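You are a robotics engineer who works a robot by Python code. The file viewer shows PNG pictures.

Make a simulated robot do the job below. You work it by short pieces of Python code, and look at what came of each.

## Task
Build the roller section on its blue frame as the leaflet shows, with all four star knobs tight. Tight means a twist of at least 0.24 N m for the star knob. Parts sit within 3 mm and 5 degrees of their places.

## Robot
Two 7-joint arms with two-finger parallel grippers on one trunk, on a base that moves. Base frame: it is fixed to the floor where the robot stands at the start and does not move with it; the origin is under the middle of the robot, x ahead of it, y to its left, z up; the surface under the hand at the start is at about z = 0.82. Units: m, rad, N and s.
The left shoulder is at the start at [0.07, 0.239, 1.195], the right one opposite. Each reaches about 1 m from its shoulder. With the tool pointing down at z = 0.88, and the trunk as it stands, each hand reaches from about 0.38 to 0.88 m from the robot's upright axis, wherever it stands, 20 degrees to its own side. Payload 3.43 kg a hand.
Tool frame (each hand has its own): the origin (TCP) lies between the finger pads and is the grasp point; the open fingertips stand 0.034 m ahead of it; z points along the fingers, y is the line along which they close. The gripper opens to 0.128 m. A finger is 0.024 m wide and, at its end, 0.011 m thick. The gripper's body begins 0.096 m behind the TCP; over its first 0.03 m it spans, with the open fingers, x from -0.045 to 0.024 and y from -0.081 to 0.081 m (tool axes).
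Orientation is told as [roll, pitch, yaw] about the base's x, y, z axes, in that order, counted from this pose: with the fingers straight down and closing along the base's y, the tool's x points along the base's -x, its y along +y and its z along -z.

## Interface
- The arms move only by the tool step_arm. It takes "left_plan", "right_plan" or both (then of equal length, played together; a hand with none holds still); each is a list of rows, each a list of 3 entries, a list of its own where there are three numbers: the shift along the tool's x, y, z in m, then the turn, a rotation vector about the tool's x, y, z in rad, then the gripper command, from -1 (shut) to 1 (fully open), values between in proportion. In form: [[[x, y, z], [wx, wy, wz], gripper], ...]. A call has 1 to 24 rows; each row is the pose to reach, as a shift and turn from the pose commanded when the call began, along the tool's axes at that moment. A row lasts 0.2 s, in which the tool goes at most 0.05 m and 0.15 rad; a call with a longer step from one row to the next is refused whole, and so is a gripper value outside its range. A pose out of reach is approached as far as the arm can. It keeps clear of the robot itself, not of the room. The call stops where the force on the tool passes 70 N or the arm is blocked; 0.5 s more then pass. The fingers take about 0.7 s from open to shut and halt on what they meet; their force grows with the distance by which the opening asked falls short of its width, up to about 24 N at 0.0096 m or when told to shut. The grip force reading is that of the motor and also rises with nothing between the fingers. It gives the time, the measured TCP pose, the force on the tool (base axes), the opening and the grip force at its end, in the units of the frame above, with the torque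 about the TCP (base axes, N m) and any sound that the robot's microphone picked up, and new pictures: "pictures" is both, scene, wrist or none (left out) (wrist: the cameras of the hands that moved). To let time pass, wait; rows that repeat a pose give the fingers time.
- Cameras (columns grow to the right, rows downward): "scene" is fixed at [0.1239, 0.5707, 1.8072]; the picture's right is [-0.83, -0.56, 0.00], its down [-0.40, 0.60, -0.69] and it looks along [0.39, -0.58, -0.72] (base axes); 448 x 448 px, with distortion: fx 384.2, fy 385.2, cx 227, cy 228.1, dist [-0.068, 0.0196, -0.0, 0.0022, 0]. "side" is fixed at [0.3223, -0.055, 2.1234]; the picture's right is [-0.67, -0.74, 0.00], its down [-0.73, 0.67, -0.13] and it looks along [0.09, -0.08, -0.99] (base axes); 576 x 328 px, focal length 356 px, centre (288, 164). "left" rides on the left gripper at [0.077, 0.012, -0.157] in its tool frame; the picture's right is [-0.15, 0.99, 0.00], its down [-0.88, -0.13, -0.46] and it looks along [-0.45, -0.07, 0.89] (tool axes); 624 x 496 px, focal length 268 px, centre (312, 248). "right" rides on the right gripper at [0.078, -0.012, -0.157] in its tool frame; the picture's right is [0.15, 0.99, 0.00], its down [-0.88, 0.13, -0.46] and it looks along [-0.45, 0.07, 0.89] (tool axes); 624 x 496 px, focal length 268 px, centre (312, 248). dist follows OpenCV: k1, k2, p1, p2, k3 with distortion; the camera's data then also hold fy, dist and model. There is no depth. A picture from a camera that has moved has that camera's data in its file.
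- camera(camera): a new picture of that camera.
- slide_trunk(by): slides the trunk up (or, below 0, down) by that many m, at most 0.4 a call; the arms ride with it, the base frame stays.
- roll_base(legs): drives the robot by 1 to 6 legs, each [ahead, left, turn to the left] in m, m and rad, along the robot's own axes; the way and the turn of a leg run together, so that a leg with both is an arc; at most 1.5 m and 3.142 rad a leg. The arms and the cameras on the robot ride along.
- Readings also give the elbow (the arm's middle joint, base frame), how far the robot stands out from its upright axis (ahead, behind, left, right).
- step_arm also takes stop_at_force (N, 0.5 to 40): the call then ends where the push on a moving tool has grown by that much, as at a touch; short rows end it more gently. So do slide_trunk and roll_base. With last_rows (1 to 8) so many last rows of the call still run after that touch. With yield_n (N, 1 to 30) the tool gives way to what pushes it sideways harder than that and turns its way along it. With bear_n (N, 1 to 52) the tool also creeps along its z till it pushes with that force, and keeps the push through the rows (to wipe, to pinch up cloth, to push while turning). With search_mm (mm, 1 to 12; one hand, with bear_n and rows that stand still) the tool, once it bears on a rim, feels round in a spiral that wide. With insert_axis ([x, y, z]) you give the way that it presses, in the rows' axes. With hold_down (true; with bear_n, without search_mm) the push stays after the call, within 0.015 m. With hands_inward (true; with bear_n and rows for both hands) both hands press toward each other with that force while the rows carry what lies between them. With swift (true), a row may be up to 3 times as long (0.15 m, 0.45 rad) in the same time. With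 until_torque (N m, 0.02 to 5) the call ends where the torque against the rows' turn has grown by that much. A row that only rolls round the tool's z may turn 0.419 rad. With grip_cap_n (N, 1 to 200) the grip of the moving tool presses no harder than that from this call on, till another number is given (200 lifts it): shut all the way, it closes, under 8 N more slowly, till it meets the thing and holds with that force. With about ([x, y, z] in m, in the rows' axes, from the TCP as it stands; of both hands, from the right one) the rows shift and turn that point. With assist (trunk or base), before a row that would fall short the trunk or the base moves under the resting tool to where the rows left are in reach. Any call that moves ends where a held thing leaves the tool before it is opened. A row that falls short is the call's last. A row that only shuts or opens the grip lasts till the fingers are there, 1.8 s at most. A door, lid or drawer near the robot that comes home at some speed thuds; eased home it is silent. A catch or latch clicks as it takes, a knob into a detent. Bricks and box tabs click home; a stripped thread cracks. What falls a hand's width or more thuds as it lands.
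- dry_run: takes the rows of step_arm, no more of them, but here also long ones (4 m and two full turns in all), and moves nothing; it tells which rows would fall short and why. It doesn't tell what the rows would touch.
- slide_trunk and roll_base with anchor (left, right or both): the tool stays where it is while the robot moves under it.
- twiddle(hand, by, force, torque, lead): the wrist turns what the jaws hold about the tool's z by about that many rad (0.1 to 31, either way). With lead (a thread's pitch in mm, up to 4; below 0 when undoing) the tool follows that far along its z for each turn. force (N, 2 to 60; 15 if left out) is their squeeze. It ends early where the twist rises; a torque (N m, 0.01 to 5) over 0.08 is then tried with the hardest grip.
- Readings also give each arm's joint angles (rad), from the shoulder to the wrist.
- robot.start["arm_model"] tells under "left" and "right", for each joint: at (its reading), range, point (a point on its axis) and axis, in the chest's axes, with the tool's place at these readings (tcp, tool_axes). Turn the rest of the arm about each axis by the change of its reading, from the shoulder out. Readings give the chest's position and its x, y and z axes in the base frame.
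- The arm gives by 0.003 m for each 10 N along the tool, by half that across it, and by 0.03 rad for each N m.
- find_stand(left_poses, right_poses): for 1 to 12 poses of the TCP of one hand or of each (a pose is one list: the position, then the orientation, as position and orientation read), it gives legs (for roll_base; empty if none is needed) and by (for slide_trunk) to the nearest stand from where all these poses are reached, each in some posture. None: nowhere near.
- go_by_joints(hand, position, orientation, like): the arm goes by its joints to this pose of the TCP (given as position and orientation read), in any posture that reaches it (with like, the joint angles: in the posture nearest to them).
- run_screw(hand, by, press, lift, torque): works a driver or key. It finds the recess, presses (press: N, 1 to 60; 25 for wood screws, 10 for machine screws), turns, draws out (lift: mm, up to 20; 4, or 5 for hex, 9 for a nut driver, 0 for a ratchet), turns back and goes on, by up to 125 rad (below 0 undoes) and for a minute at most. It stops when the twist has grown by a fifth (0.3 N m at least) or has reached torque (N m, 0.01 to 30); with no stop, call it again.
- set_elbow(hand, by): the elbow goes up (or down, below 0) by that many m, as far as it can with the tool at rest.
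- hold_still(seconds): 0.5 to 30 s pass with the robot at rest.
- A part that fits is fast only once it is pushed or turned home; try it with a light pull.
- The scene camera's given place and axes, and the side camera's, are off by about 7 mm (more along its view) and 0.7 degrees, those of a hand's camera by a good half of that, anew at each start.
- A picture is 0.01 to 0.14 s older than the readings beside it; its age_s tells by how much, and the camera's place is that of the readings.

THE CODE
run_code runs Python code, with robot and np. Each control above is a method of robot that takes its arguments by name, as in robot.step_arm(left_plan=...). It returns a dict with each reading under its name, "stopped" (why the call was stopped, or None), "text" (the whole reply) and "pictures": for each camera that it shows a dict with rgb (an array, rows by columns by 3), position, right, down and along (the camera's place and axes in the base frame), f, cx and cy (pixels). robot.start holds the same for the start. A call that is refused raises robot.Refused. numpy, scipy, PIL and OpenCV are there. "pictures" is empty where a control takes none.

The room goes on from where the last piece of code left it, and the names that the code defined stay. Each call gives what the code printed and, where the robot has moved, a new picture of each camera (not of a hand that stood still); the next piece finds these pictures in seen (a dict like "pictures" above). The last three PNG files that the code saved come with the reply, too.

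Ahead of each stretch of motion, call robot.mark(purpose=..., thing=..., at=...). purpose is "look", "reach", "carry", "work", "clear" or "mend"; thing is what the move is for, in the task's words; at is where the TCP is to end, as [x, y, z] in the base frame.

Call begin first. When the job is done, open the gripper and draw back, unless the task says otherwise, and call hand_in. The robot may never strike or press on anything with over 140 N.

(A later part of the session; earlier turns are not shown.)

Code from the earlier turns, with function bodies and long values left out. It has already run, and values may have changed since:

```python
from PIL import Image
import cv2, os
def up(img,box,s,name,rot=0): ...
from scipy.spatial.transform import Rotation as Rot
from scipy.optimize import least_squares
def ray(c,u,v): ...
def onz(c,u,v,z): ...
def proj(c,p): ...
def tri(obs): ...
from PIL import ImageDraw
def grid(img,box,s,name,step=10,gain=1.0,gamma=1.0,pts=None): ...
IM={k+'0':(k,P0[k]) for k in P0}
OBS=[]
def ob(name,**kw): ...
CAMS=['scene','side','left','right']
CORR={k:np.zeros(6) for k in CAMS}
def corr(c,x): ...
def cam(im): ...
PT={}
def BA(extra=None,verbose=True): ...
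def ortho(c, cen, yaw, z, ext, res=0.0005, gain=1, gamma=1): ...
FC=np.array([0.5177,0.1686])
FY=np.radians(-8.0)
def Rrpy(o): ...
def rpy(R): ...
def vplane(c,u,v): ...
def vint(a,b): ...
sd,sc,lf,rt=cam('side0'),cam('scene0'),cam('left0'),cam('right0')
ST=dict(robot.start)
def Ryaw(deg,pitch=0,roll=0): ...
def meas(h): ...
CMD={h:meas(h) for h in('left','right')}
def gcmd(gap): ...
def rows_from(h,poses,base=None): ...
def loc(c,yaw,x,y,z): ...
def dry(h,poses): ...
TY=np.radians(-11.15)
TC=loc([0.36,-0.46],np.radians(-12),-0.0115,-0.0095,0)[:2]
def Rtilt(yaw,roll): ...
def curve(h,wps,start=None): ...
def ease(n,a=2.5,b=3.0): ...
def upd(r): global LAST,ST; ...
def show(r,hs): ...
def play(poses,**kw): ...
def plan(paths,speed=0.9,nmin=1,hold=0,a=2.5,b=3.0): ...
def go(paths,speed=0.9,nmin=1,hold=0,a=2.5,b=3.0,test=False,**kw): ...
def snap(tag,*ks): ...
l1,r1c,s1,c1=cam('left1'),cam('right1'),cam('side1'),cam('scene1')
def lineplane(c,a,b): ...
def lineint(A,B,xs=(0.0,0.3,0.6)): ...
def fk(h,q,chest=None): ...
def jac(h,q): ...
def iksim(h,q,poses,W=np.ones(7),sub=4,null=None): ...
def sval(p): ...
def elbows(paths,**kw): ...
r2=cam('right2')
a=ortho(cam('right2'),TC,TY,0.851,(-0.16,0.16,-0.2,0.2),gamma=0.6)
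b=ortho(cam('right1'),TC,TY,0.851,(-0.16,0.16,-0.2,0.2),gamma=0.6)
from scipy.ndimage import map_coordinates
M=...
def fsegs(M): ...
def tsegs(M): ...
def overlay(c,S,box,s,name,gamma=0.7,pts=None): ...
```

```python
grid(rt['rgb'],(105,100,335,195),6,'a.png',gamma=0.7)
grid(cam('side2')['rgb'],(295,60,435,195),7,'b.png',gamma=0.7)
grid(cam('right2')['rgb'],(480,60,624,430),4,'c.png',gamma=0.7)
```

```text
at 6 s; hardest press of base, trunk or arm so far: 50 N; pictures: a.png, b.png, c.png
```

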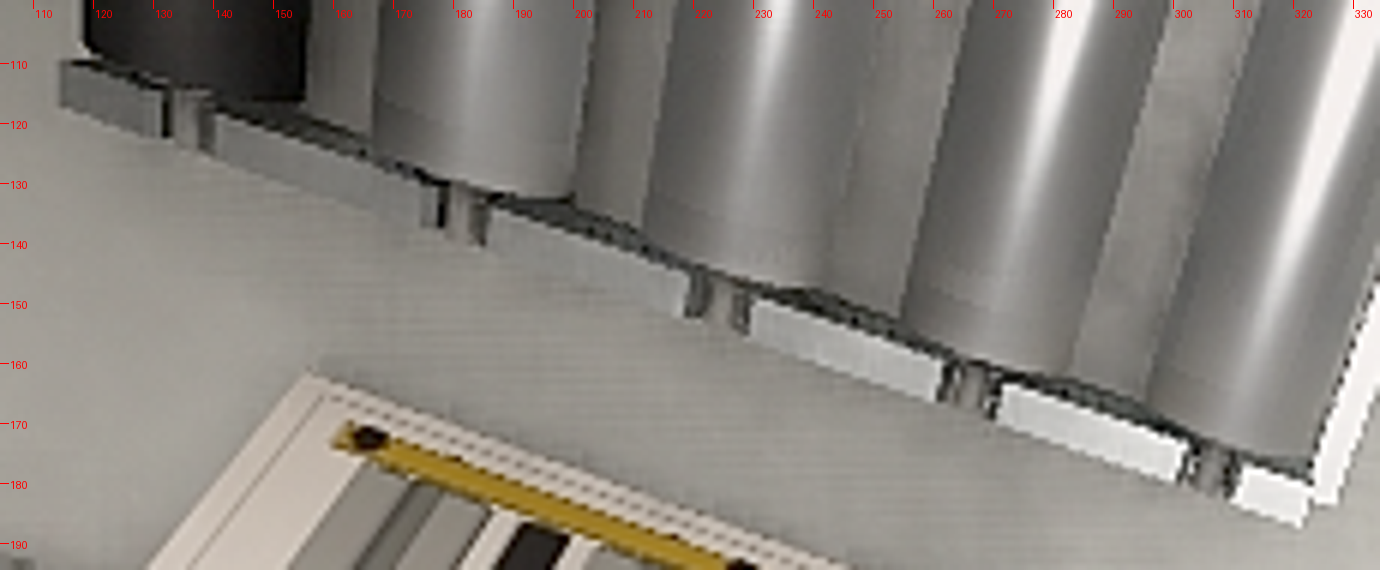

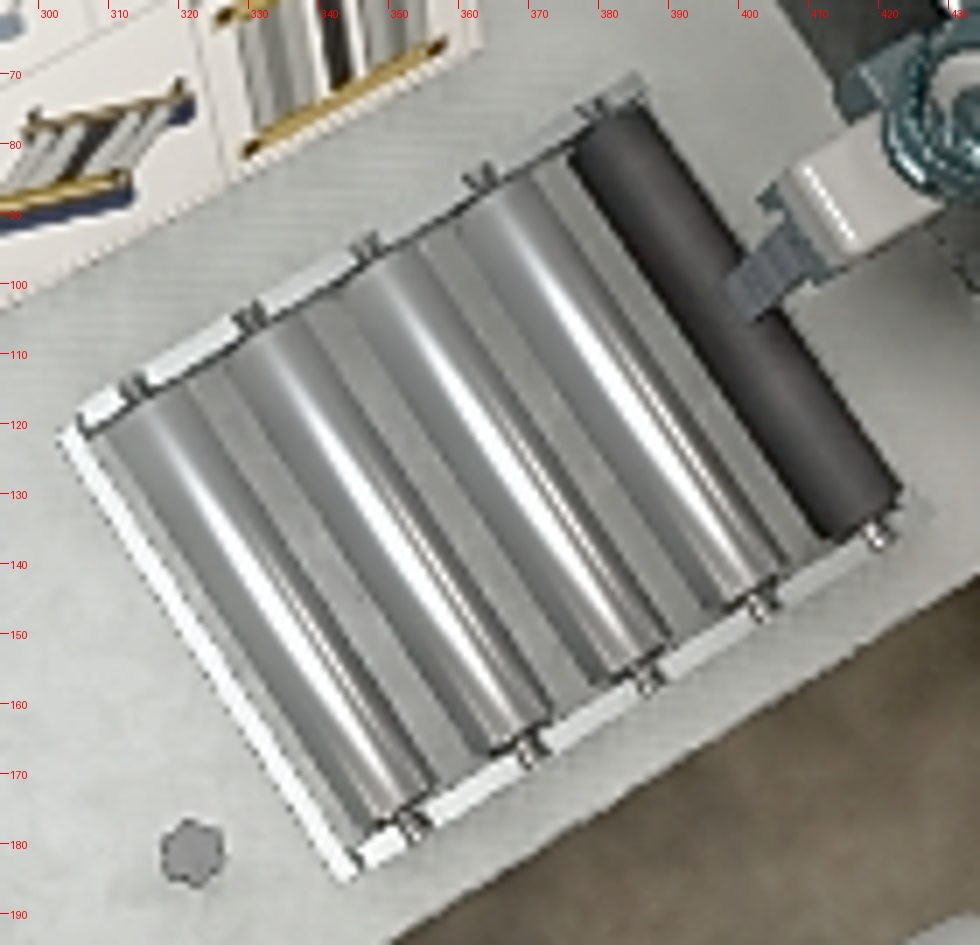

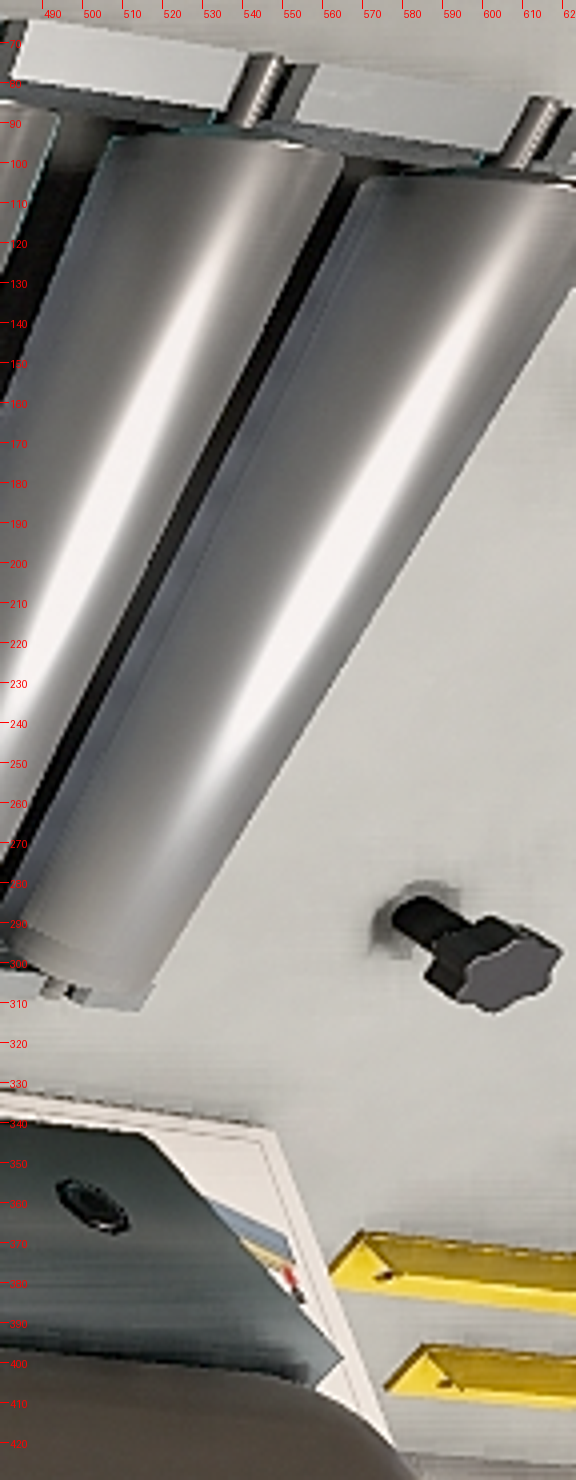

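```python
def px(X,Y,x0,y0,s): return (X/s+x0-0.5,Y/s+y0-0.5)
MO=[]  # model point observations: (fn(M), im, u, v, w)
def tcorner(s,io,k,e):
    def f(M):
        y=e*M['kL'] if k is None else k*M['tp']+e*M['kw']
        return loc((M['tx'],M['ty']),M['tyaw'],s*M['kout' if io=='o' else 'kin'],y,M['kz'])
    return f
def addt(im,box,lst,w=0.5):
    for key,XY in lst: MO.append((tcorner(*key),im,*px(*XY,*box),w))
addt('right2',(260,25,5),[((-1,'o',None,-1),(171,45)),((-1,'i',None,-1),(165,129)),((-1,'o',-2,-1),(287,63)),((-1,'i',-2,-1),(279,145)),((-1,'o',-2,1),(384,80)),((-1,'i',-2,1),(374,159)),((-1,'o',-1,-1),(674,124)),((-1,'i',-1,-1),(659,204)),((-1,'o',-1,1),(765,140)),((-1,'i',-1,1),(751,218)),((-1,'o',0,-1),(1046,183)),((-1,'i',0,-1),(1024,260)),((-1,'o',0,1),(1135,200)),((-1,'i',0,1),(1113,274))])
addt('right2',(250,190,4),[((1,'o',None,-1),(97,388)),((1,'i',None,-1),(101,361)),((1,'o',None,1),(1060,491))])
addt('right2',(480,60,4),[((-1,'o',1,1),(319,65)),((-1,'i',1,1),(295,122))])
addt('right1',(270,0,5),[((-1,'o',0,-1),(424,66)),((-1,'i',0,-1),(412,130)),((-1,'o',0,1),(496,89)),((-1,'i',0,1),(483,152)),((-1,'o',1,-1),(712,152)),((-1,'i',1,-1),(694,214)),((-1,'o',1,1),(779,173)),((-1,'i',1,1),(759,233)),((-1,'o',2,1),(1050,254)),((-1,'i',2,1),(1029,312)),((-1,'i',None,1),(1102,332)),((-1,'i',-1,1),(189,66))])
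addt('right1',(190,190,4),[((1,'o',None,-1),(48,76)),((1,'i',None,-1),(49,45)),((1,'o',0,1),(503,166)),((1,'i',0,1),(509,140)),((1,'o',1,-1),(629,192)),((1,'i',1,-1),(636,165)),((1,'o',0,-1),(460,156)),((1,'i',None,1),(886,214))])
addt('right0',(105,100,6),[((1,'o',None,-1),(60,106)),((1,'i',None,-1),(61,60)),((1,'o',None,1),(1303,528)),((1,'o',2,1),(1229,503)),((1,'i',2,1),(1243,464)),((1,'o',1,1),(994,423)),((1,'i',1,1),(1005,382)),((1,'o',1,-1),(936,403)),((1,'o',0,1),(749,337)),((1,'i',0,1),(756,296)),((1,'o',2,-1),(1174,484))])
addt('side2',(295,60,7),[((1,'o',None,-1),(637,70)),((-1,'o',None,1),(368,872)),((1,'o',None,1),(79,407)),((-1,'o',None,-1),(935,515))],w=0.7)
ob('kA',right1=px(201,162,450,220,6),right2=px(510,969,480,60,4))
ob('kB',right1=px(1263,583,270,0,5))
ob('b1R',right1=px(131,631,450,220,6),right2=px(383,1276,480,60,4))
ob('b1L',right1=px(976,796,450,220,6),left2=px(928,563,0,60,4))
ob('b2R',left2=px(204,588,0,60,4))
ob('FtiR',right1=px(604,556,450,220,6),left1=px(277,749,0,0,3)); ob('FtoR',right1=px(543,641,450,220,6)); ob('FbiR',right1=px(441,419,450,220,6))
ob('sFR',right1=px(668,651,450,220,6))
ob('sNL',left1=px(920,27,0,0,3))
ob('sFL',left1=px(973,736,0,0,3),left2=px(1140,326,0,60,4),side1=px(654,64,0,190,5))
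IMN={}  # per-image pose noise
def cam(im):
    k,c=IM[im]; return corr(c,CORR[k]+IMN.get(im,0))
def edgepts(c,a,b,rng=2.5,step=3.0,thr=12,test=None,trim=1.5):
    if min((a-c['position'])@c['along'],(b-c['position'])@c['along'])<0.03: return np.zeros((0,2))
    ua,ub=proj(c,a),proj(c,b); Lp=np.linalg.norm(ub-ua)
    if Lp<2*trim+1: return np.zeros((0,2))
    n=min(max(1,int((Lp-2*trim)/step)),60)
    ts=(trim+(np.arange(n)+0.5)/n*(Lp-2*trim))/Lp
    U=proj(c,a+np.outer(ts,b-a)); t=(ub-ua)/Lp; nn=np.array([-t[1],t[0]])
    H,W=c['rgb'].shape[:2]; offs=np.arange(-rng-1,rng+1.01,0.25); out=[]
    if 'F' not in c: c['F']=c['rgb'].astype(float)
    for u in U:
        if not(3<u[0]<W-4 and 3<u[1]<H-4): continue
        G=u+offs[:,None,None]*nn+np.array([-1,0,1])[None,:,None]*t
        pr=np.stack([map_coordinates(c['F'][...,ch],[G[...,1],G[...,0]],order=1,mode='nearest').mean(1) for ch in range(3)],1)
        g=np.linalg.norm(pr[4:]-pr[:-4],axis=1); o=offs[2:-2]
        i=np.argmax(g)
        if g[i]<thr or i<2 or i>len(g)-3: continue
        lo,hi=max(0,i-4),min(len(g),i+5); w=np.clip(g[lo:hi]-0.5*g[i],0,None); off=(w*o[lo:hi]).sum()/w.sum()
        if test is not None and not test(pr[max(0,i+2-7)],pr[min(len(pr)-1,i+2+7)]): continue
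        out.append(u+off*nn)
    return np.array(out).reshape(-1,2)
isblue=lambda p:p[2]>p[0]+25 and p[2]>45
def bluetest(tag):
    if tag.startswith(('out','end','bot')): return lambda a,b:(isblue(a)!=isblue(b)) and max(a[0],b[0])>80
    return lambda a,b: isblue(a) and isblue(b)
def rays(c,uv):
    uv=np.asarray(uv,float).reshape(-1,2)
    if c.get('dist') is not None:
        K=np.array([[c['f'],0,c['cx']],[0,c['fy'],c['cy']],[0,0,1]]); xy=cv2.undistortPoints(uv[:,None],K,np.array(c['dist'],float))[:,0]
    else: xy=(uv-[c['cx'],c['cy']])/c['f']
    d=np.c_[xy,np.ones(len(xy))]; return d/np.linalg.norm(d,axis=1)[:,None]
def camR(c): return np.array([c['right'],c['down'],c['along']]).T
def frame_edges(im,M,rng=2.5,skip=('notch',)):
    c=cam(im); ids=[];uv=[]
    for i,(a,b,tag) in enumerate(fsegs(M)):
        if tag.startswith(skip): continue
        e=edgepts(c,a,b,rng=rng,test=bluetest(tag),step=4); ids+=[i]*len(e); uv+=list(e)
    return np.array(ids,int),np.array(uv).reshape(-1,2)
def line_res(c,A,B,dcam):
    n=np.cross(A-c['position'],B-c['position']); n/=np.linalg.norm(n,axis=1)[:,None]
    return ((dcam@camR(c).T)*n).sum(1)*c['f']
FE={}
def BA2(free,verbose=True):
    names=sorted({o[0] for o in OBS})
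    for n in names:
        if n not in PT: PT[n]=tri([(cam(o[1]),o[2],o[3]) for o in OBS if o[0]==n])[0]
    used={o[1] for o in OBS}|{o[1] for o in MO}|set(FE)
    hims=[im for im in IM if im in used and IM[im][0] in('left','right')]
    x0=np.concatenate([CORR[k] for k in CAMS]+[IMN.get(im,np.zeros(6)) for im in hims]+[[M[k] for k in free]]+[PT[n] for n in names])
    o1=24;o2=o1+6*len(hims);o3=o2+len(free); idx={n:o3+3*i for i,n in enumerate(names)}
    D={im:rays(IM[im][1],FE[im][1]) for im in FE if len(FE[im][0])}
    def res(x):
        m=dict(M); m.update(zip(free,x[o2:o3]))
        cs={im:corr({a:b for a,b in IM[im][1].items()},x[6*CAMS.index(IM[im][0]):6*CAMS.index(IM[im][0])+6]+(x[o1+6*hims.index(im):o1+6*hims.index(im)+6] if im in hims else 0)) for im in used}
        r=[]
        for n,im,u,v,w in OBS: r.append((proj(cs[im],x[idx[n]:idx[n]+3])-[u,v])/w)
        for f,im,u,v,w in MO: r.append((proj(cs[im],f(m))-[u,v])/w)
        S=fsegs(m);A=np.array([s[0] for s in S]);B=np.array([s[1] for s in S])
        for im in D: r.append(line_res(cs[im],A[FE[im][0]],B[FE[im][0]],D[im])/0.8)
        for i,k in enumerate(CAMS):
            s=(0.005,0.008) if i<2 else (0.0025,0.005)
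            r+=[x[6*i:6*i+3]/s[0],x[6*i+3:6*i+6]/s[1]]
        for i in range(len(hims)): r+=[x[o1+6*i:o1+6*i+3]/0.0008,x[o1+6*i+3:o1+6*i+6]/0.0015]
        return np.concatenate(r)
    s=least_squares(res,x0,loss='soft_l1',f_scale=1.0,x_scale=0.001,max_nfev=25); x=s.x
    for i,k in enumerate(CAMS): CORR[k]=x[6*i:6*i+6]
    for i,im in enumerate(hims): IMN[im]=x[o1+6*i:o1+6*i+6]
    M.update(zip(free,x[o2:o3]))
    for n in names: PT[n]=x[idx[n]:idx[n]+3]
    if verbose:
        for k in CAMS: print(k,np.round(CORR[k][:3]*1000,1),np.round(np.degrees(CORR[k][3:]),2))
        for k in hims: print(' ',k,np.round(IMN[k][:3]*1000,1),np.round(np.degrees(IMN[k][3:]),2))
        print({k:round(float(np.degrees(v) if 'yaw' in k else v),4) for k,v in M.items()})
        for n in names: print(n,np.round(PT[n],4),max(np.abs(proj(cam(o[1]),PT[n])-[o[2],o[3]]).max() for o in OBS if o[0]==n).round(1))
        print('MO',[np.abs(proj(cam(im),f(M))-[u,v]).max().round(1).item() for f,im,u,v,w in MO])
for im in('left0','left1','left2','right0','right1','side2','scene1','scene2'):
    FE[im]=frame_edges(im,M); print(im,len(FE[im][0]))
import time;t0=time.time()
FREE=['fx','fy','fyaw','fz','fL','fin','fout','tz','tx','ty','tyaw','kz','kin','kout','kL','kw','tp']
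BA2(FREE); print(time.time()-t0)
```

```text
left0 231
left1 284
left2 103
right0 119
right1 41
side2 108
scene1 75
scene2 70
scene [-3.3  1.5 -1. ] [-0.37 -0.26  0.22]
side [-0.9 -2.4 -1.3] [-0.46  0.18 -0.33]
left [-0.7 -0.4 -2.4] [ 0.07  0.08 -0.12]
right [-0.1 -1.   1.7] [-0.25 -0.11  0.08]
  right0 [ 0.1 -0.3  0.1] [ 0.02  0.   -0.05]
  left0 [-0.2 -0.2  0.4] [-0.01  0.02 -0.03]
  right1 [-0.3  0.3  0.7] [-0.01 -0.06  0.05]
  left1 [ 0.4  0.  -0.3] [-0.    0.    0.04]
  right2 [ 0.1 -0.  -0.6] [-0.04  0.04  0.01]
  left2 [-0.2  0.1 -0.2] [ 0.02 -0.02 -0.01]
{'fx': 0.5171, 'fy': 0.17, 'fyaw': -7.8232, 'fz': 0.8888, 'fL': 0.2104, 'fin': 0.1284, 'fout': 0.1642, 'fp': 0.075, 'nw': 0.0075, 'nx': 0.144, 'tz': 0.8197, 'tx': 0.3471, 'ty': -0.4695, 'tyaw': -10.3875, 'rz': 0.851, 'kz': 0.851, 'kin': 0.1292, 'kout': 0.1413, 'kL': 0.175, 'kw': 0.0089, 'tp': 0.0722, 'rr': 0.025, 'rL': 0.122}
FbiR [ 0.6168 -0.0554  0.8177] 0.3
FtiR [ 0.6158 -0.0561  0.8872] 0.6
FtoR [ 0.6505 -0.0608  0.8884] 0.5
NbiR [ 0.3603 -0.0204  0.818 ] 0.1
NtiL [0.419  0.396  0.8899] 0.9
NtiR [ 0.3607 -0.0205  0.8892] 0.8
NtoL [0.3831 0.3986 0.8926] 0.1
NtoR [ 0.3258 -0.0163  0.8893] 0.2
b1L [0.7913 0.2338 0.8166] 0.3
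b1R [ 0.717  -0.1303  0.8162] 0.3
b2R [ 0.8009 -0.0673  0.817 ] 0.4
kA [ 0.5066 -0.1961  0.8503] 1.2
kB [ 0.3054 -0.2102  0.851 ] 0.6
kC [ 0.7906 -0.1884  0.8444] 0.2
kD [ 0.6079 -0.7172  0.8504] 0.2
leafL [ 0.6163 -0.2186  0.8196] 0.6
sFL [0.6941 0.3328 0.8908] 0.4
sFR [ 0.643  -0.0355  0.9012] 1.1
sNL [0.3912 0.3738 0.9042] 0.3
sNR [0.3408 0.0063 0.9028] 0.3
trayFL [ 0.5181 -0.3097  0.8168] 0.3
MO [0.2, 0.4, 0.3, 0.1, 0.1, 0.0, 0.2, 0.4, 0.5, 0.5, 0.3, 0.2, 0.7, 0.2, 0.5, 0.1, 0.5, 0.2, 0.8, 0.1, 0.5, 0.2, 0.4, 0.2, 0.3, 0.3, 0.3, 0.1, 0.5, 0.5, 0.4, 0.5, 0.2, 0.2, 0.2, 0.2, 0.1, 0.3, 0.7, 0.2, 0.2, 0.3, 0.5, 0.4, 0.2, 0.2, 0.2, 0.4, 0.1, 0.1, 0.3, 0.8, 0.3, 0.2]
15.147295475006104
at 6 s; hardest press of base, trunk or arm so far: 50 N; pictures: none, as the robot has not moved
```

```python
CT={'right':(np.array([0.0777,-0.0116,-0.1567]),np.array([[0.1466,0.9892,0],[-0.8809,0.1305,-0.455],[-0.45,0.0667,0.8905]]).T),
    'left':(np.array([0.0773,0.0116,-0.1567]),np.array([[-0.1466,0.9892,0],[-0.8809,-0.1305,-0.455],[-0.45,-0.0667,0.8905]]).T)}
def toolpose(im):
    h,c=IM[im]; R=camR(c)@CT[h][1].T; U,_,Vt=np.linalg.svd(R);R=U@Vt
    return np.array(c['position'])-R@CT[h][0],R
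def camtool(im):   # corrected camera in the tool frame
    h,c=IM[im]; d=dict(c); d['position']=CT[h][0]; d['right'],d['down'],d['along']=CT[h][1].T
    return corr(d,CORR[h])
for im in('right0','right1','right2','left0','left1','left2'):
    p,R=toolpose(im); print(im,np.round(p,4),np.round(np.degrees(rpy(R)),2))
print(seen['right']['position'],IM['right2'][1]['position'])
def sil(c,A,B,r):
    a=(B-A)/np.linalg.norm(B-A); v=c['position']-A; v=v-(v@a)*a; d=np.linalg.norm(v); u=v/d; w=np.cross(a,u)
    return [(A+r*(r/d*u+s*np.sqrt(1-(r/d)**2)*w),B+r*(r/d*u+s*np.sqrt(1-(r/d)**2)*w)) for s in(-1,1)]
def cyl_res(c,A,B,r,uv):
    d=rays(c,uv)@camR(c).T; a=(B-A)/np.linalg.norm(B-A); n=np.cross(d,a); n/=np.linalg.norm(n,axis=1)[:,None]
    return np.abs(n@(A-c['position']))-r
def circ(cen,a,r,n=36):
    a=a/np.linalg.norm(a); u=np.cross(a,[0.3,0.2,1]);u/=np.linalg.norm(u);w=np.cross(a,u)
    P=[cen+r*(np.cos(t)*u+np.sin(t)*w) for t in np.linspace(0,2*np.pi,n+1)]
    return [(P[i],P[i+1]) for i in range(n)]
def trayroller(k,dx=0,dy=0,dyaw=0,z=None,L=0.125):
    c=loc((M['tx'],M['ty']),M['tyaw'],dx,k*M['tp']+dy,0)
    return loc(c,M['tyaw']+dyaw,-L,0,z or M['rz']),loc(c,M['tyaw']+dyaw,L,0,z or M['rz'])
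M['rz']=0.849
for it in range(2):
    E=[]
    for im in('right0','right1','right2'):
        c=cam(im)
        for k in range(-2,3):
            A,B=trayroller(k,L=0.1)
            for a,b in sil(c,A,B,M['rr']):
                e=edgepts(c,a,b,rng=2.5,step=5,thr=15)
                if len(e)>5: E.append((c,k,e))
    def res(x): return np.concatenate([cyl_res(c,*trayroller(k,dy=x[2+k+2],z=x[0]),x[1],e) for c,k,e in E])/0.0003
    s=least_squares(res,[M['rz'],M['rr'],0,0,0,0,0],loss='cauchy',x_scale=0.001); print(np.round(s.x,4)); M['rz'],M['rr']=s.x[:2]
c=cam('right2');S=[]
for k in range(-2,3):
    A,B=trayroller(k); S+=sil(c,A,B,M['rr'])+circ(A,B-A,M['rr'])+circ(B,B-A,M['rr'])
    A,B=trayroller(k,L=0.141); S+=circ(A,B-A,0.005,12)+circ(B,B-A,0.005,12)
p,R=toolpose('right2')
for sy in(-1,1):
    q=[p+R@np.array([sx*0.0108,sy*0.0311,z]) for sx,z in((-1,-0.03),(-1,0.034),(1,0.034),(1,-0.03))]
    S+=[(q[i],q[i+1]) for i in range(3)]
overlay(c,S,(220,25,500,320),4,'a.png')
```

```text
right0 [ 0.4761 -0.3456  1.1727] [ 0.13  0.02 -0.05]
right1 [ 0.3853 -0.4972  1.1042] [ 0.78 -0.3  -5.93]
right2 [ 0.3175 -0.6059  1.0021] [ -0.32   0.06 -11.46]
left0 [0.5829 0.1523 1.1758] [-0.02 -0.04  0.03]
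left1 [0.5713 0.3392 1.1379] [ 0.16  0.07 -4.41]
left2 [0.7422 0.3672 1.0845] [-0.11  0.19  8.08]
[ 0.2394 -0.601   1.1589] [ 0.2394 -0.601   1.1589]
[ 8.438e-01  2.510e-02 -3.000e-04 -2.000e-04 -1.000e-04 -1.000e-04
  2.000e-04]
[ 8.437e-01  2.510e-02 -3.000e-04 -2.000e-04 -0.000e+00 -0.000e+00
  1.000e-04]
at 6 s; hardest press of base, trunk or arm so far: 50 N; pictures: a.png
```

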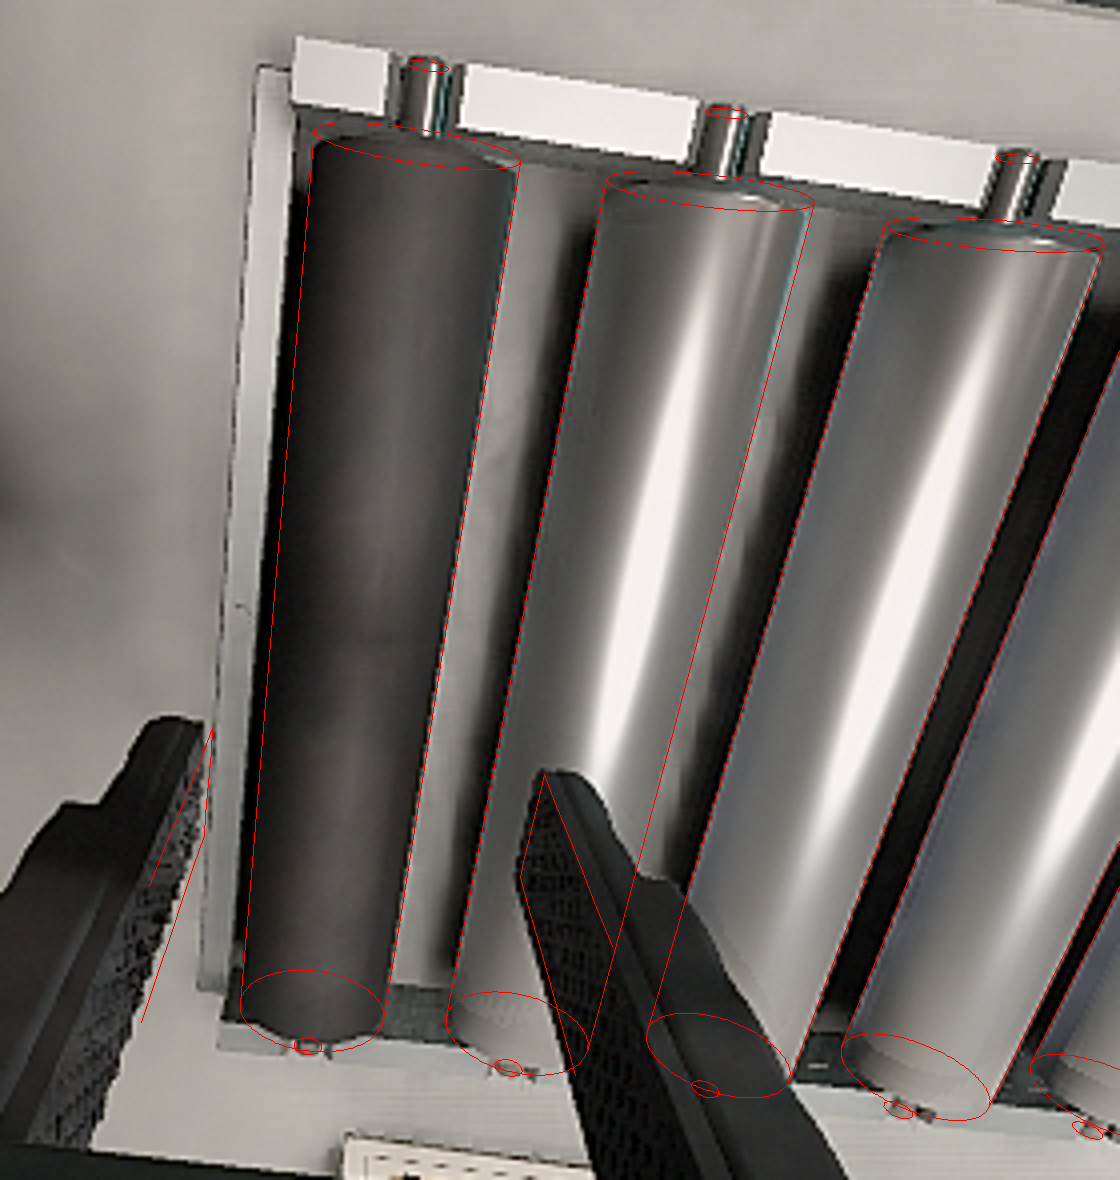

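```python
def resync(h,im): CMD[h]=toolpose(im)
resync('right','right2'); resync('left','left2')
TYd=np.degrees(M['tyaw'])
g=loc((M['tx'],M['ty']),M['tyaw'],-0.008,-2*M['tp']+0.0004,0.866)
paths={'right':[(g+[0,0,0.05],Ryaw(TYd),gcmd(0.062)),(g,Ryaw(TYd),gcmd(0.062))]}
r=go(paths,speed=0.6,test=True)
if 'every row' in r['text']:
    robot.mark(purpose='reach',thing='black roller',at=g.tolist())
    r=go(paths,speed=0.6,b=4)
    if not r['stopped']:
        play({'right':[(g,Ryaw(TYd),-1)]})
    snap('3','right')
    print(toolpose('right3')[0],np.degrees(rpy(toolpose('right3')[1])),g)
```

```text
8 rows every row is in reach
t 8.1 stopped: None
right pos [0.3141, -0.6068, 0.8693] rpy [0.0, -0.11, -10.6] F [-0.5, 0.2, -0.3] T [-0.04, 0.01, -0.02] gap 0.0622 gf 0.1
   q [1.449, 1.836, -1.721, 2.096, -1.679, 1.319, -2.688] elbow [-0.0126, -0.6615, 1.1941] err mm [0.8, 3.0, 3.3]
  > right joints allow a turn about the tool's z of: [5.585, -0.175]
  > hardest press of base, trunk or arm so far: 50 N
  > stops so far: 1
t 9.1 stopped: None
right pos [0.3129, -0.6072, 0.8692] rpy [0.0, 0.0, -10.6] F [-1.1, -0.2, 0.9] T [-0.06, -0.08, 0.03] gap 0.0499 gf 24.4
   q [1.447, 1.836, -1.721, 2.094, -1.679, 1.318, -2.691] elbow [-0.0099, -0.662, 1.1909] err mm [-0.4, 2.6, 3.2]
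  > right joints allow a turn about the tool's z of: [5.585, -0.175]
  > hardest press of base, trunk or arm so far: 50 N
  > stops so far: 1
[ 0.31232198 -0.60789405  0.86935509] [  0.12287468  -0.16899219 -10.63511556] [ 0.31325573 -0.6097506   0.866     ]
at 9 s; hardest press of base, trunk or arm so far: 50 N; pictures: scene, right, side
```

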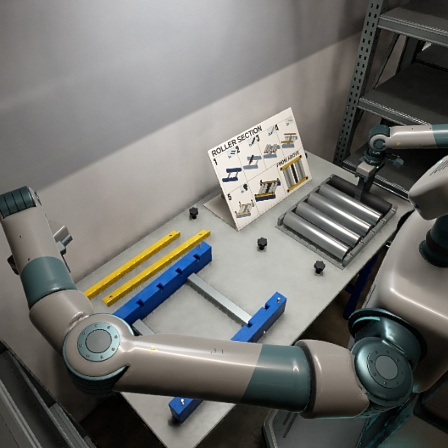

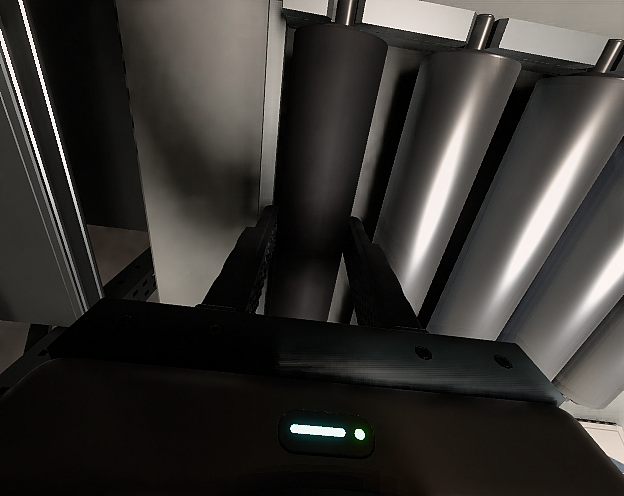

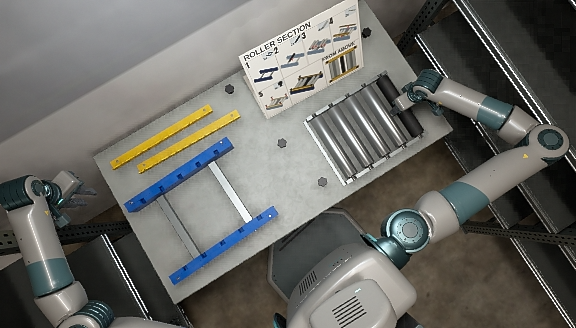

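```python
print(ST['chest position'],ST['chest axes'],ST['trunk travel left (down, up)'],ST['robot x, y, heading'])
print(fk('right',ST['right_joint angles'])[0])
M['rL']=0.1225
c=cam('right3');S=tsegs(M)
for k in range(-2,3):
    A,B=trayroller(k,L=0.1225); S+=sil(c,A,B,M['rr'])+circ(A,B-A,M['rr'])
    A,B=trayroller(k,L=0.1415); S+=circ(A,B-A,0.005,12)
overlay(c,S,(250,0,624,330),3,'a.png',gamma=0.5)
```

```text
[0.0042, -0.0022, 1.1873] [[1.0, -0.0034, -0.0028], [0.0034, 1.0, 0.0009], [0.0028, -0.0009, 1.0]] [-0.668, 0.272] [0.0017, 0.0005, -0.002]
[ 0.30953401 -0.60810202  0.87057892]
at 9 s; hardest press of base, trunk or arm so far: 50 N; pictures: a.png
```

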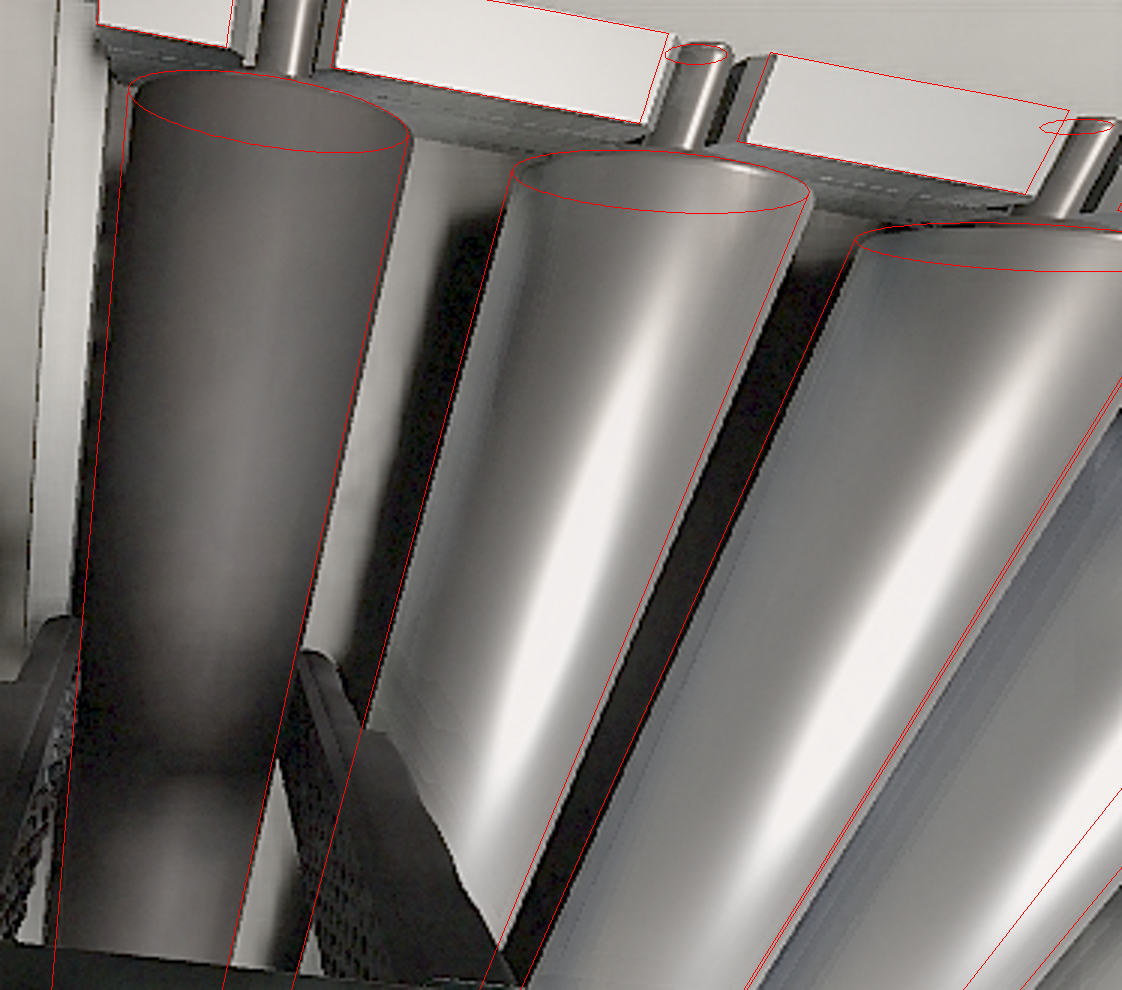

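```python
M['rz']=0.845
resync('right','right3')
p,R=CMD['right']
A,B=trayroller(-2); cen=(A+B)/2
off=R.T@(cen-p); print('roller centre in tool',off)
FYd=np.degrees(M['fyaw'])
def FL(x,y,z): return loc((M['fx'],M['fy']),M['fyaw'],x,y,z)
def TL(x,y,z): return loc((M['tx'],M['ty']),M['tyaw'],x,y,z)
Rf=Ryaw(FYd)
off[1]=0
hv=FL(0,0,0.912)-Rf@off
paths={'right':[(p+[0,0,0.06],R,-1),(p+[0.015,0.05,0.115],R,-1),([0.42,-0.22,1.0],Ryaw(-9),-1),(hv+[-0.01,-0.05,0.045],Rf,-1),(hv,Rf,-1)]}
elbows(paths,speed=0.9)
r=go(paths,speed=0.9,test=True)
if 'every row' in r['text']:
    robot.mark(purpose='carry',thing='black roller',at=(FL(0,0,0.878)-Rf@off).tolist())
    r=go(paths,speed=0.95,a=3,b=3)
    snap('4','right','side')
    print(toolpose('right4')[0],np.degrees(rpy(toolpose('right4')[1])),hv,ST['chest position'])
```

```text
roller centre in tool [-0.00919012 -0.00207003  0.02437792]
right elbow s [-0.654, -0.654, -0.654, -0.654, -0.652, -0.647, -0.637, -0.62, -0.596, -0.564, -0.525, -0.482, -0.436, -0.389, -0.342, -0.296, -0.25, -0.206, -0.163, -0.12, -0.093, -0.079, -0.074] end [ 0.491 -0.167  1.172] q [ 1.53 -0.1  -1.57  1.52 -1.61  1.58 -1.39]
23 rows every row is in reach
t 15.1 stopped: None
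right pos [0.5048, 0.1703, 0.9324] rpy [-0.17, 0.34, -7.79] F [0.1, 0.4, -7.3] T [0.01, 0.01, 0.02] gap 0.0499 gf 23.9
   q [1.538, -0.094, -1.573, 1.56, -1.604, 1.573, -1.354] elbow [0.4929, -0.1702, 1.1728] err mm [-3.2, -1.0, -4.0]
  > right joints allow a turn about the tool's z of: [4.363, -1.571]
  > hardest press of base, trunk or arm so far: 50 N
  > stops so far: 1
[0.50364165 0.17175267 0.9326922 ] [-0.12029564  0.13584944 -7.74089042] [0.50795995 0.17126654 0.93637792] [0.0083, 0.003, 1.1869]
at 15 s; hardest press of base, trunk or arm so far: 50 N; pictures: scene, right, side
```

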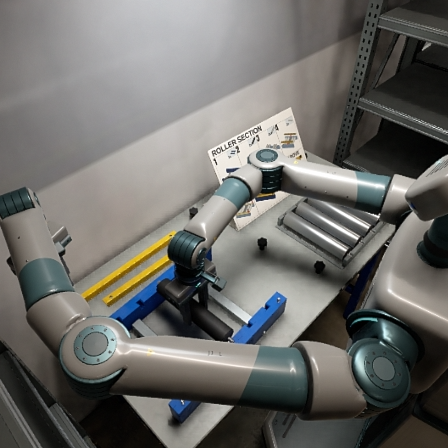

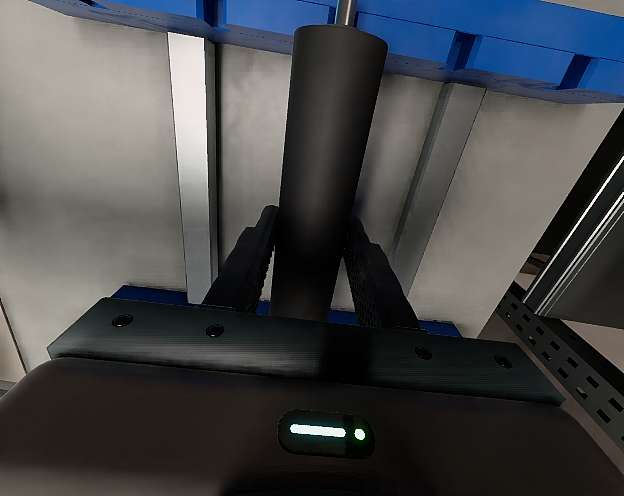

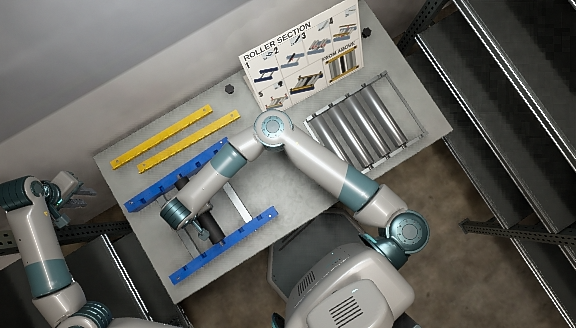

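```python
def pnp_frame(im,its=3,skip=(),verbose=True,prior=(0.002,0.003),segf=None):
    k,c0=IM[im]
    for it in range(its):
        ids,uv=frame_edges(im,M,rng=4 if it==0 else 2,skip=skip or ('zzz',))
        S=fsegs(M);A=np.array([s[0] for s in S])[ids];B=np.array([s[1] for s in S])[ids]; D=rays(c0,uv)
        def res(x): return np.concatenate([line_res(corr(c0,CORR[k]+x),A,B,D)/0.6,x[:3]/prior[0],x[3:]/prior[1]])
        s=least_squares(res,IMN.get(im,np.zeros(6)),loss='cauchy',x_scale=0.001); IMN[im]=s.x
    if verbose: print(im,'n',len(ids),'shift',np.round(s.x[:3]*1000,1),np.round(np.degrees(s.x[3:]),2),'med',np.median(np.abs(s.fun[:-6]))*0.6)
    return uv
def roller_tool(x,L):
    a=Rot.from_euler('yz',[x[3],x[4]]).apply([1,0,0]); c=np.array(x[:3]); return c+L*a,c-L*a   # near end, far end
def fit_roller(im,x0,its=3,verbose=True):
    c=camtool(im); x=np.array(x0,float); r=0.025
    for it in range(its):
        A,B=roller_tool(x,M['rL']); a=(A-B)/np.linalg.norm(A-B); E=[]
        for t0,t1 in((0.02,0.115),(-0.075,-0.03)):
            for p,q in sil(c,x[:3]+a*t0,x[:3]+a*t1,r): E+=list(edgepts(c,p,q,rng=4 if it==0 else 2,step=2,thr=8))
        E=np.array(E); u=np.cross(a,[0,0,1]);u/=np.linalg.norm(u);w=np.cross(u,a)
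        ang=np.radians(np.arange(-66,67,6)); arc=lambda A,u,w:np.array([A+r*(np.sin(t)*u-np.cos(t)*w) for t in ang])
        Pp=arc(A,u,w); ids=[];C=[]
        for i in range(len(ang)-1):
            e=edgepts(c,Pp[i],Pp[i+1],rng=4 if it==0 else 2,step=2,thr=8,trim=0.2); ids+=[i]*len(e); C+=list(e)
        ids=np.array(ids,int);C=np.array(C).reshape(-1,2)
        def res(y):
            A,B=roller_tool(y,M['rL']); a=(A-B)/np.linalg.norm(A-B);u=np.cross(a,[0,0,1]);u/=np.linalg.norm(u);w=np.cross(u,a); Pp=arc(A,u,w)
            return np.concatenate([cyl_res(c,A,B,r,E)/0.0003,line_res(c,Pp[ids],Pp[ids+1],rays(c,C))/0.6 if len(ids) else [],(y-x0)/[0.003,0.003,0.002,0.01,0.02]])
        x=least_squares(res,x,loss='cauchy',x_scale=0.001).x
    if verbose: print('roller in tool',np.round(x[:3]*1000,1),'pitch,yaw',np.round(np.degrees(x[3:]),2),len(E),len(C))
    return x,np.vstack([E,C])
def truetool(im):
    c=cam(im); ct=camtool(im); R=camR(c)@camR(ct).T; return c['position']-R@ct['position'],R
def toF(p):
    d=np.array(p)-[M['fx'],M['fy'],0]; return Rot.from_euler('z',-M['fyaw']).apply(d)
def check_roller(im,x0):
    uv=pnp_frame(im); x,e=fit_roller(im,x0); p,R=truetool(im)
    A,B=[p+R@v for v in roller_tool(x,0.135)]
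    print('axle near',np.round(toF(A)*1000,1),'far',np.round(toF(B)*1000,1),'centre',np.round(toF((A+B)/2)*1000,1))
    c=cam(im);A,B=[p+R@v for v in roller_tool(x,M['rL'])]
    overlay(c,fsegs(M)+sil(c,A,B,0.025)+circ(A,B-A,0.025),(90,0,624,345),2,'a.png',gamma=0.6,pts=np.vstack([uv,e]))
    return x
xr=check_roller('right4',np.array([-0.0092,0,0.0244,0,0]))
grid(IM['right4'][1]['rgb'],(400,0,624,130),5,'b.png',gamma=0.6)
```

```text
right4 n 111 shift [ 0.8 -0.4  0.1] [-0.08 -0.04 -0.01] med 0.05212670857339752
roller in tool [-10.   -1.3  23.5] pitch,yaw [ 0.14 -0.07] 155 28
axle near [-138.8   -1.1  909.4] far [ 1.312e+02 -5.000e-01  9.086e+02] centre [-3.80e+00 -8.00e-01  9.09e+02]
at 15 s; hardest press of base, trunk or arm so far: 50 N; pictures: a.png, b.png
```

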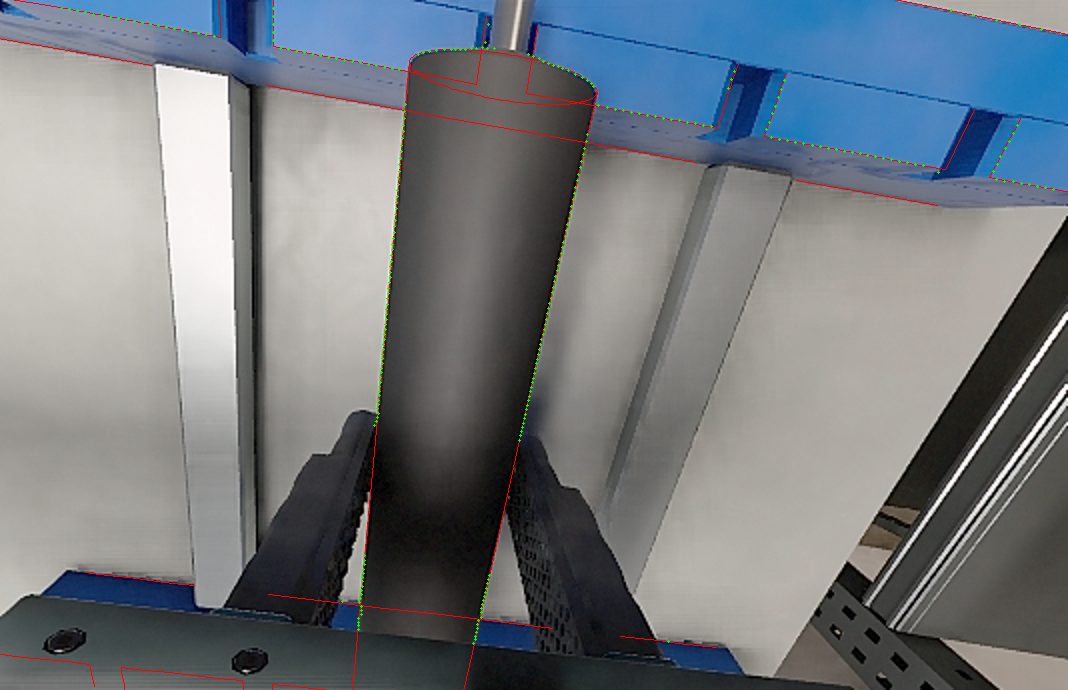

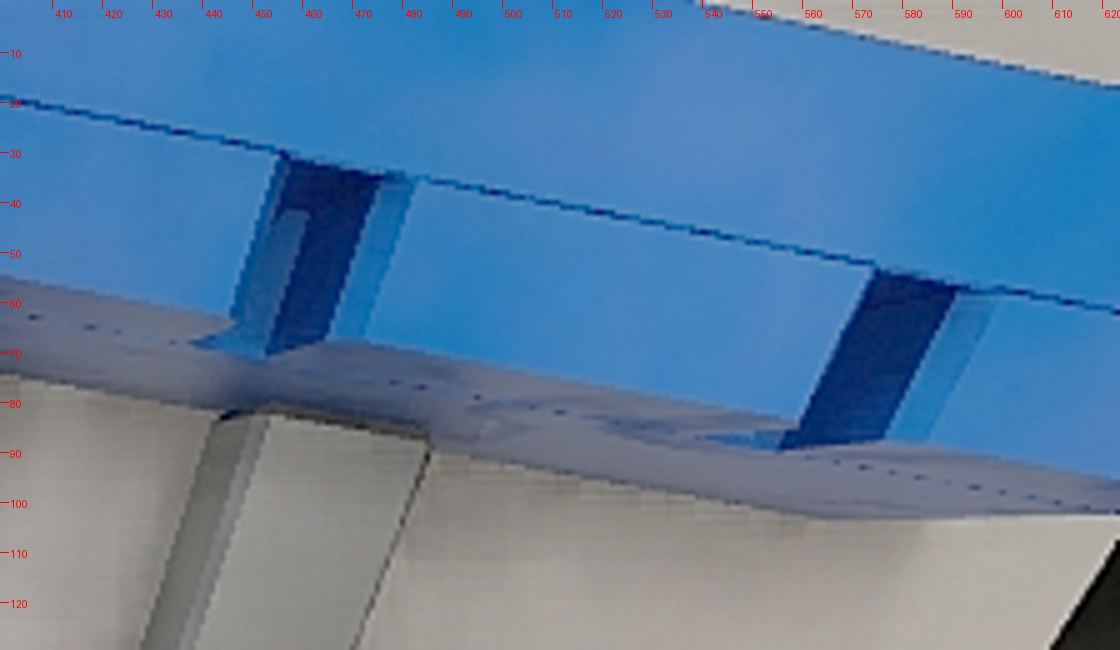

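```python
def Fvec(x,y,z): return Rot.from_euler('z',M['fyaw']).apply([x,y,z])
resync('right','right4'); p,R=CMD['right']
t=p+Fvec(0.0038,0.0008,-0.012)
go({'right':[(t,R,-1)]},nmin=3)
snap('5','right')
xr=check_roller('right5',xr)
```

```text
t 16.2 stopped: None
right pos [0.5085, 0.1724, 0.9216] rpy [-0.23, 0.34, -7.79] F [-0.4, -0.3, -7.8] T [0.04, 0.07, 0.01] gap 0.0499 gf 23.4
   q [1.522, -0.098, -1.587, 1.541, -1.618, 1.56, -1.37] elbow [0.4948, -0.1672, 1.167] err mm [1.0, 0.4, 0.9]
  > right joints allow a turn about the tool's z of: [4.363, -1.571]
  > hardest press of base, trunk or arm so far: 50 N
  > stops so far: 1
right5 n 89 shift [ 1.1 -0.7 -0.3] [ 0.02  0.04 -0.05] med 0.04872036023741766
roller in tool [-10.   -1.3  23.3] pitch,yaw [ 0.08 -0.07] 155 30
axle near [-134.5    0.9  897.8] far [135.5   1.6 896.2] centre [5.00e-01 1.20e+00 8.97e+02]
at 16 s; hardest press of base, trunk or arm so far: 50 N; pictures: scene, right, side, a.png
```

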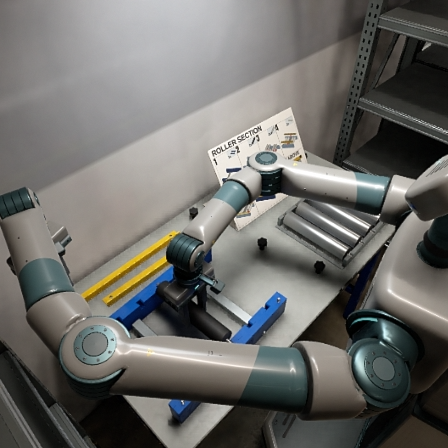

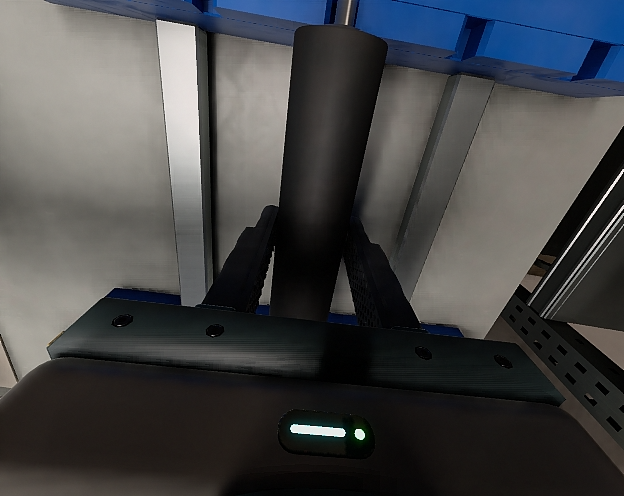

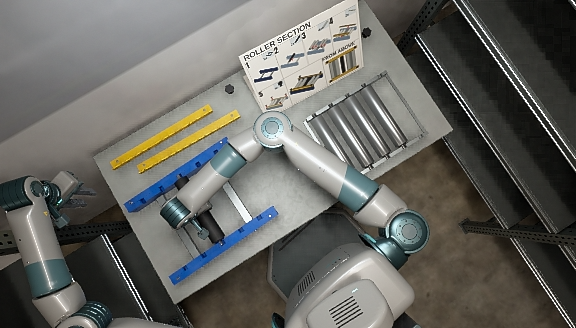

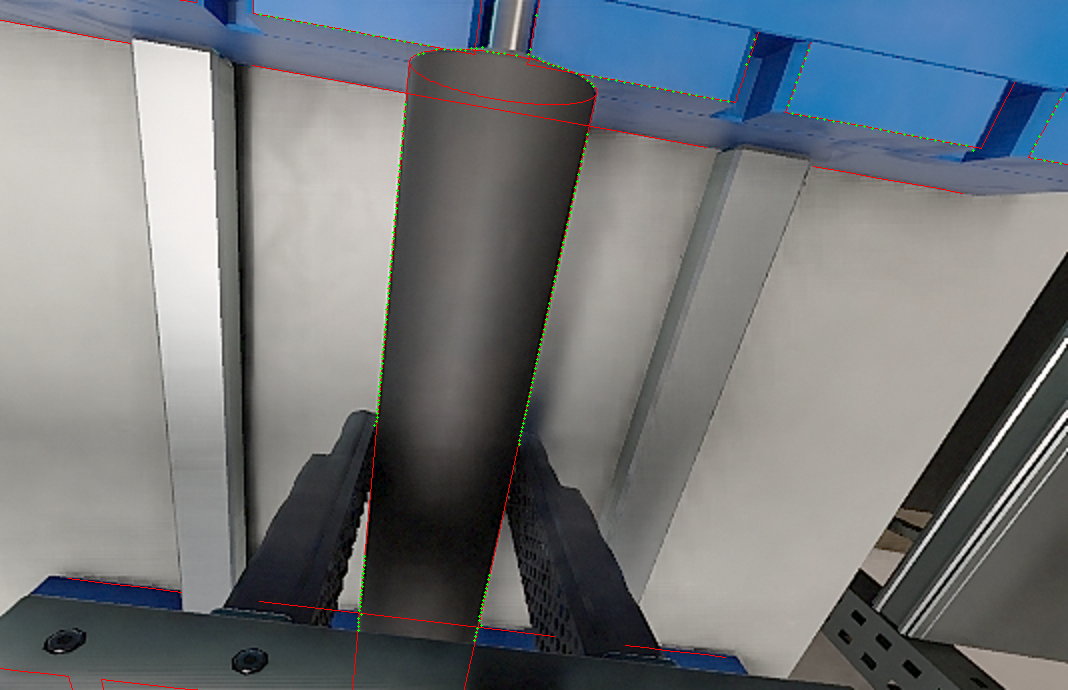

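```python
resync('right','right5'); p,R=CMD['right']
t=p+Fvec(-0.0002,-0.0009,-0.030)
r=play({'right':[(p+Fvec(-0.0002,-0.0009,-0.005*k),R,-1) for k in range(1,7)]},stop_at_force=6)
snap('6','right')
xr=check_roller('right6',xr)
```

```text
t 18.1 stopped: stopped in row 6 (right hand): the force on the tool changed by as much as was asked; the commanded pose now lies on the row's line, as far along as the tool got
right pos [0.5079, 0.1724, 0.897] rpy [-0.23, 0.0, -7.85] F [3.4, -2.4, -4.4] T [-0.04, 0.04, -0.25] gap 0.0499 gf 24.3
   q [1.492, -0.098, -1.616, 1.539, -1.651, 1.536, -1.367] elbow [0.4929, -0.1676, 1.1505] err mm [0.0, 0.0, 0.0]
  > right joints allow a turn about the tool's z of: [4.538, -1.571]
  > hardest press of base, trunk or arm so far: 50 N
  > stops so far: 1
  > stopped in row 6 (right hand): the force on the tool changed by as much as was asked; the commanded pose now lies on the row's line, as far along as the tool got
right6 n 88 shift [ 0.6 -0.1  1.6] [ 0.02  0.08 -0.02] med 0.03719461736769994
roller in tool [-10.   -1.3  23.4] pitch,yaw [-0.03 -0.03] 158 28
axle near [-1.347e+02 -2.000e-01  8.730e+02] far [ 1.353e+02 -6.000e-01  8.731e+02] centre [ 3.00e-01 -4.00e-01  8.73e+02]
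at 18 s; hardest press of base, trunk or arm so far: 50 N; pictures: scene, right, side, a.png
```

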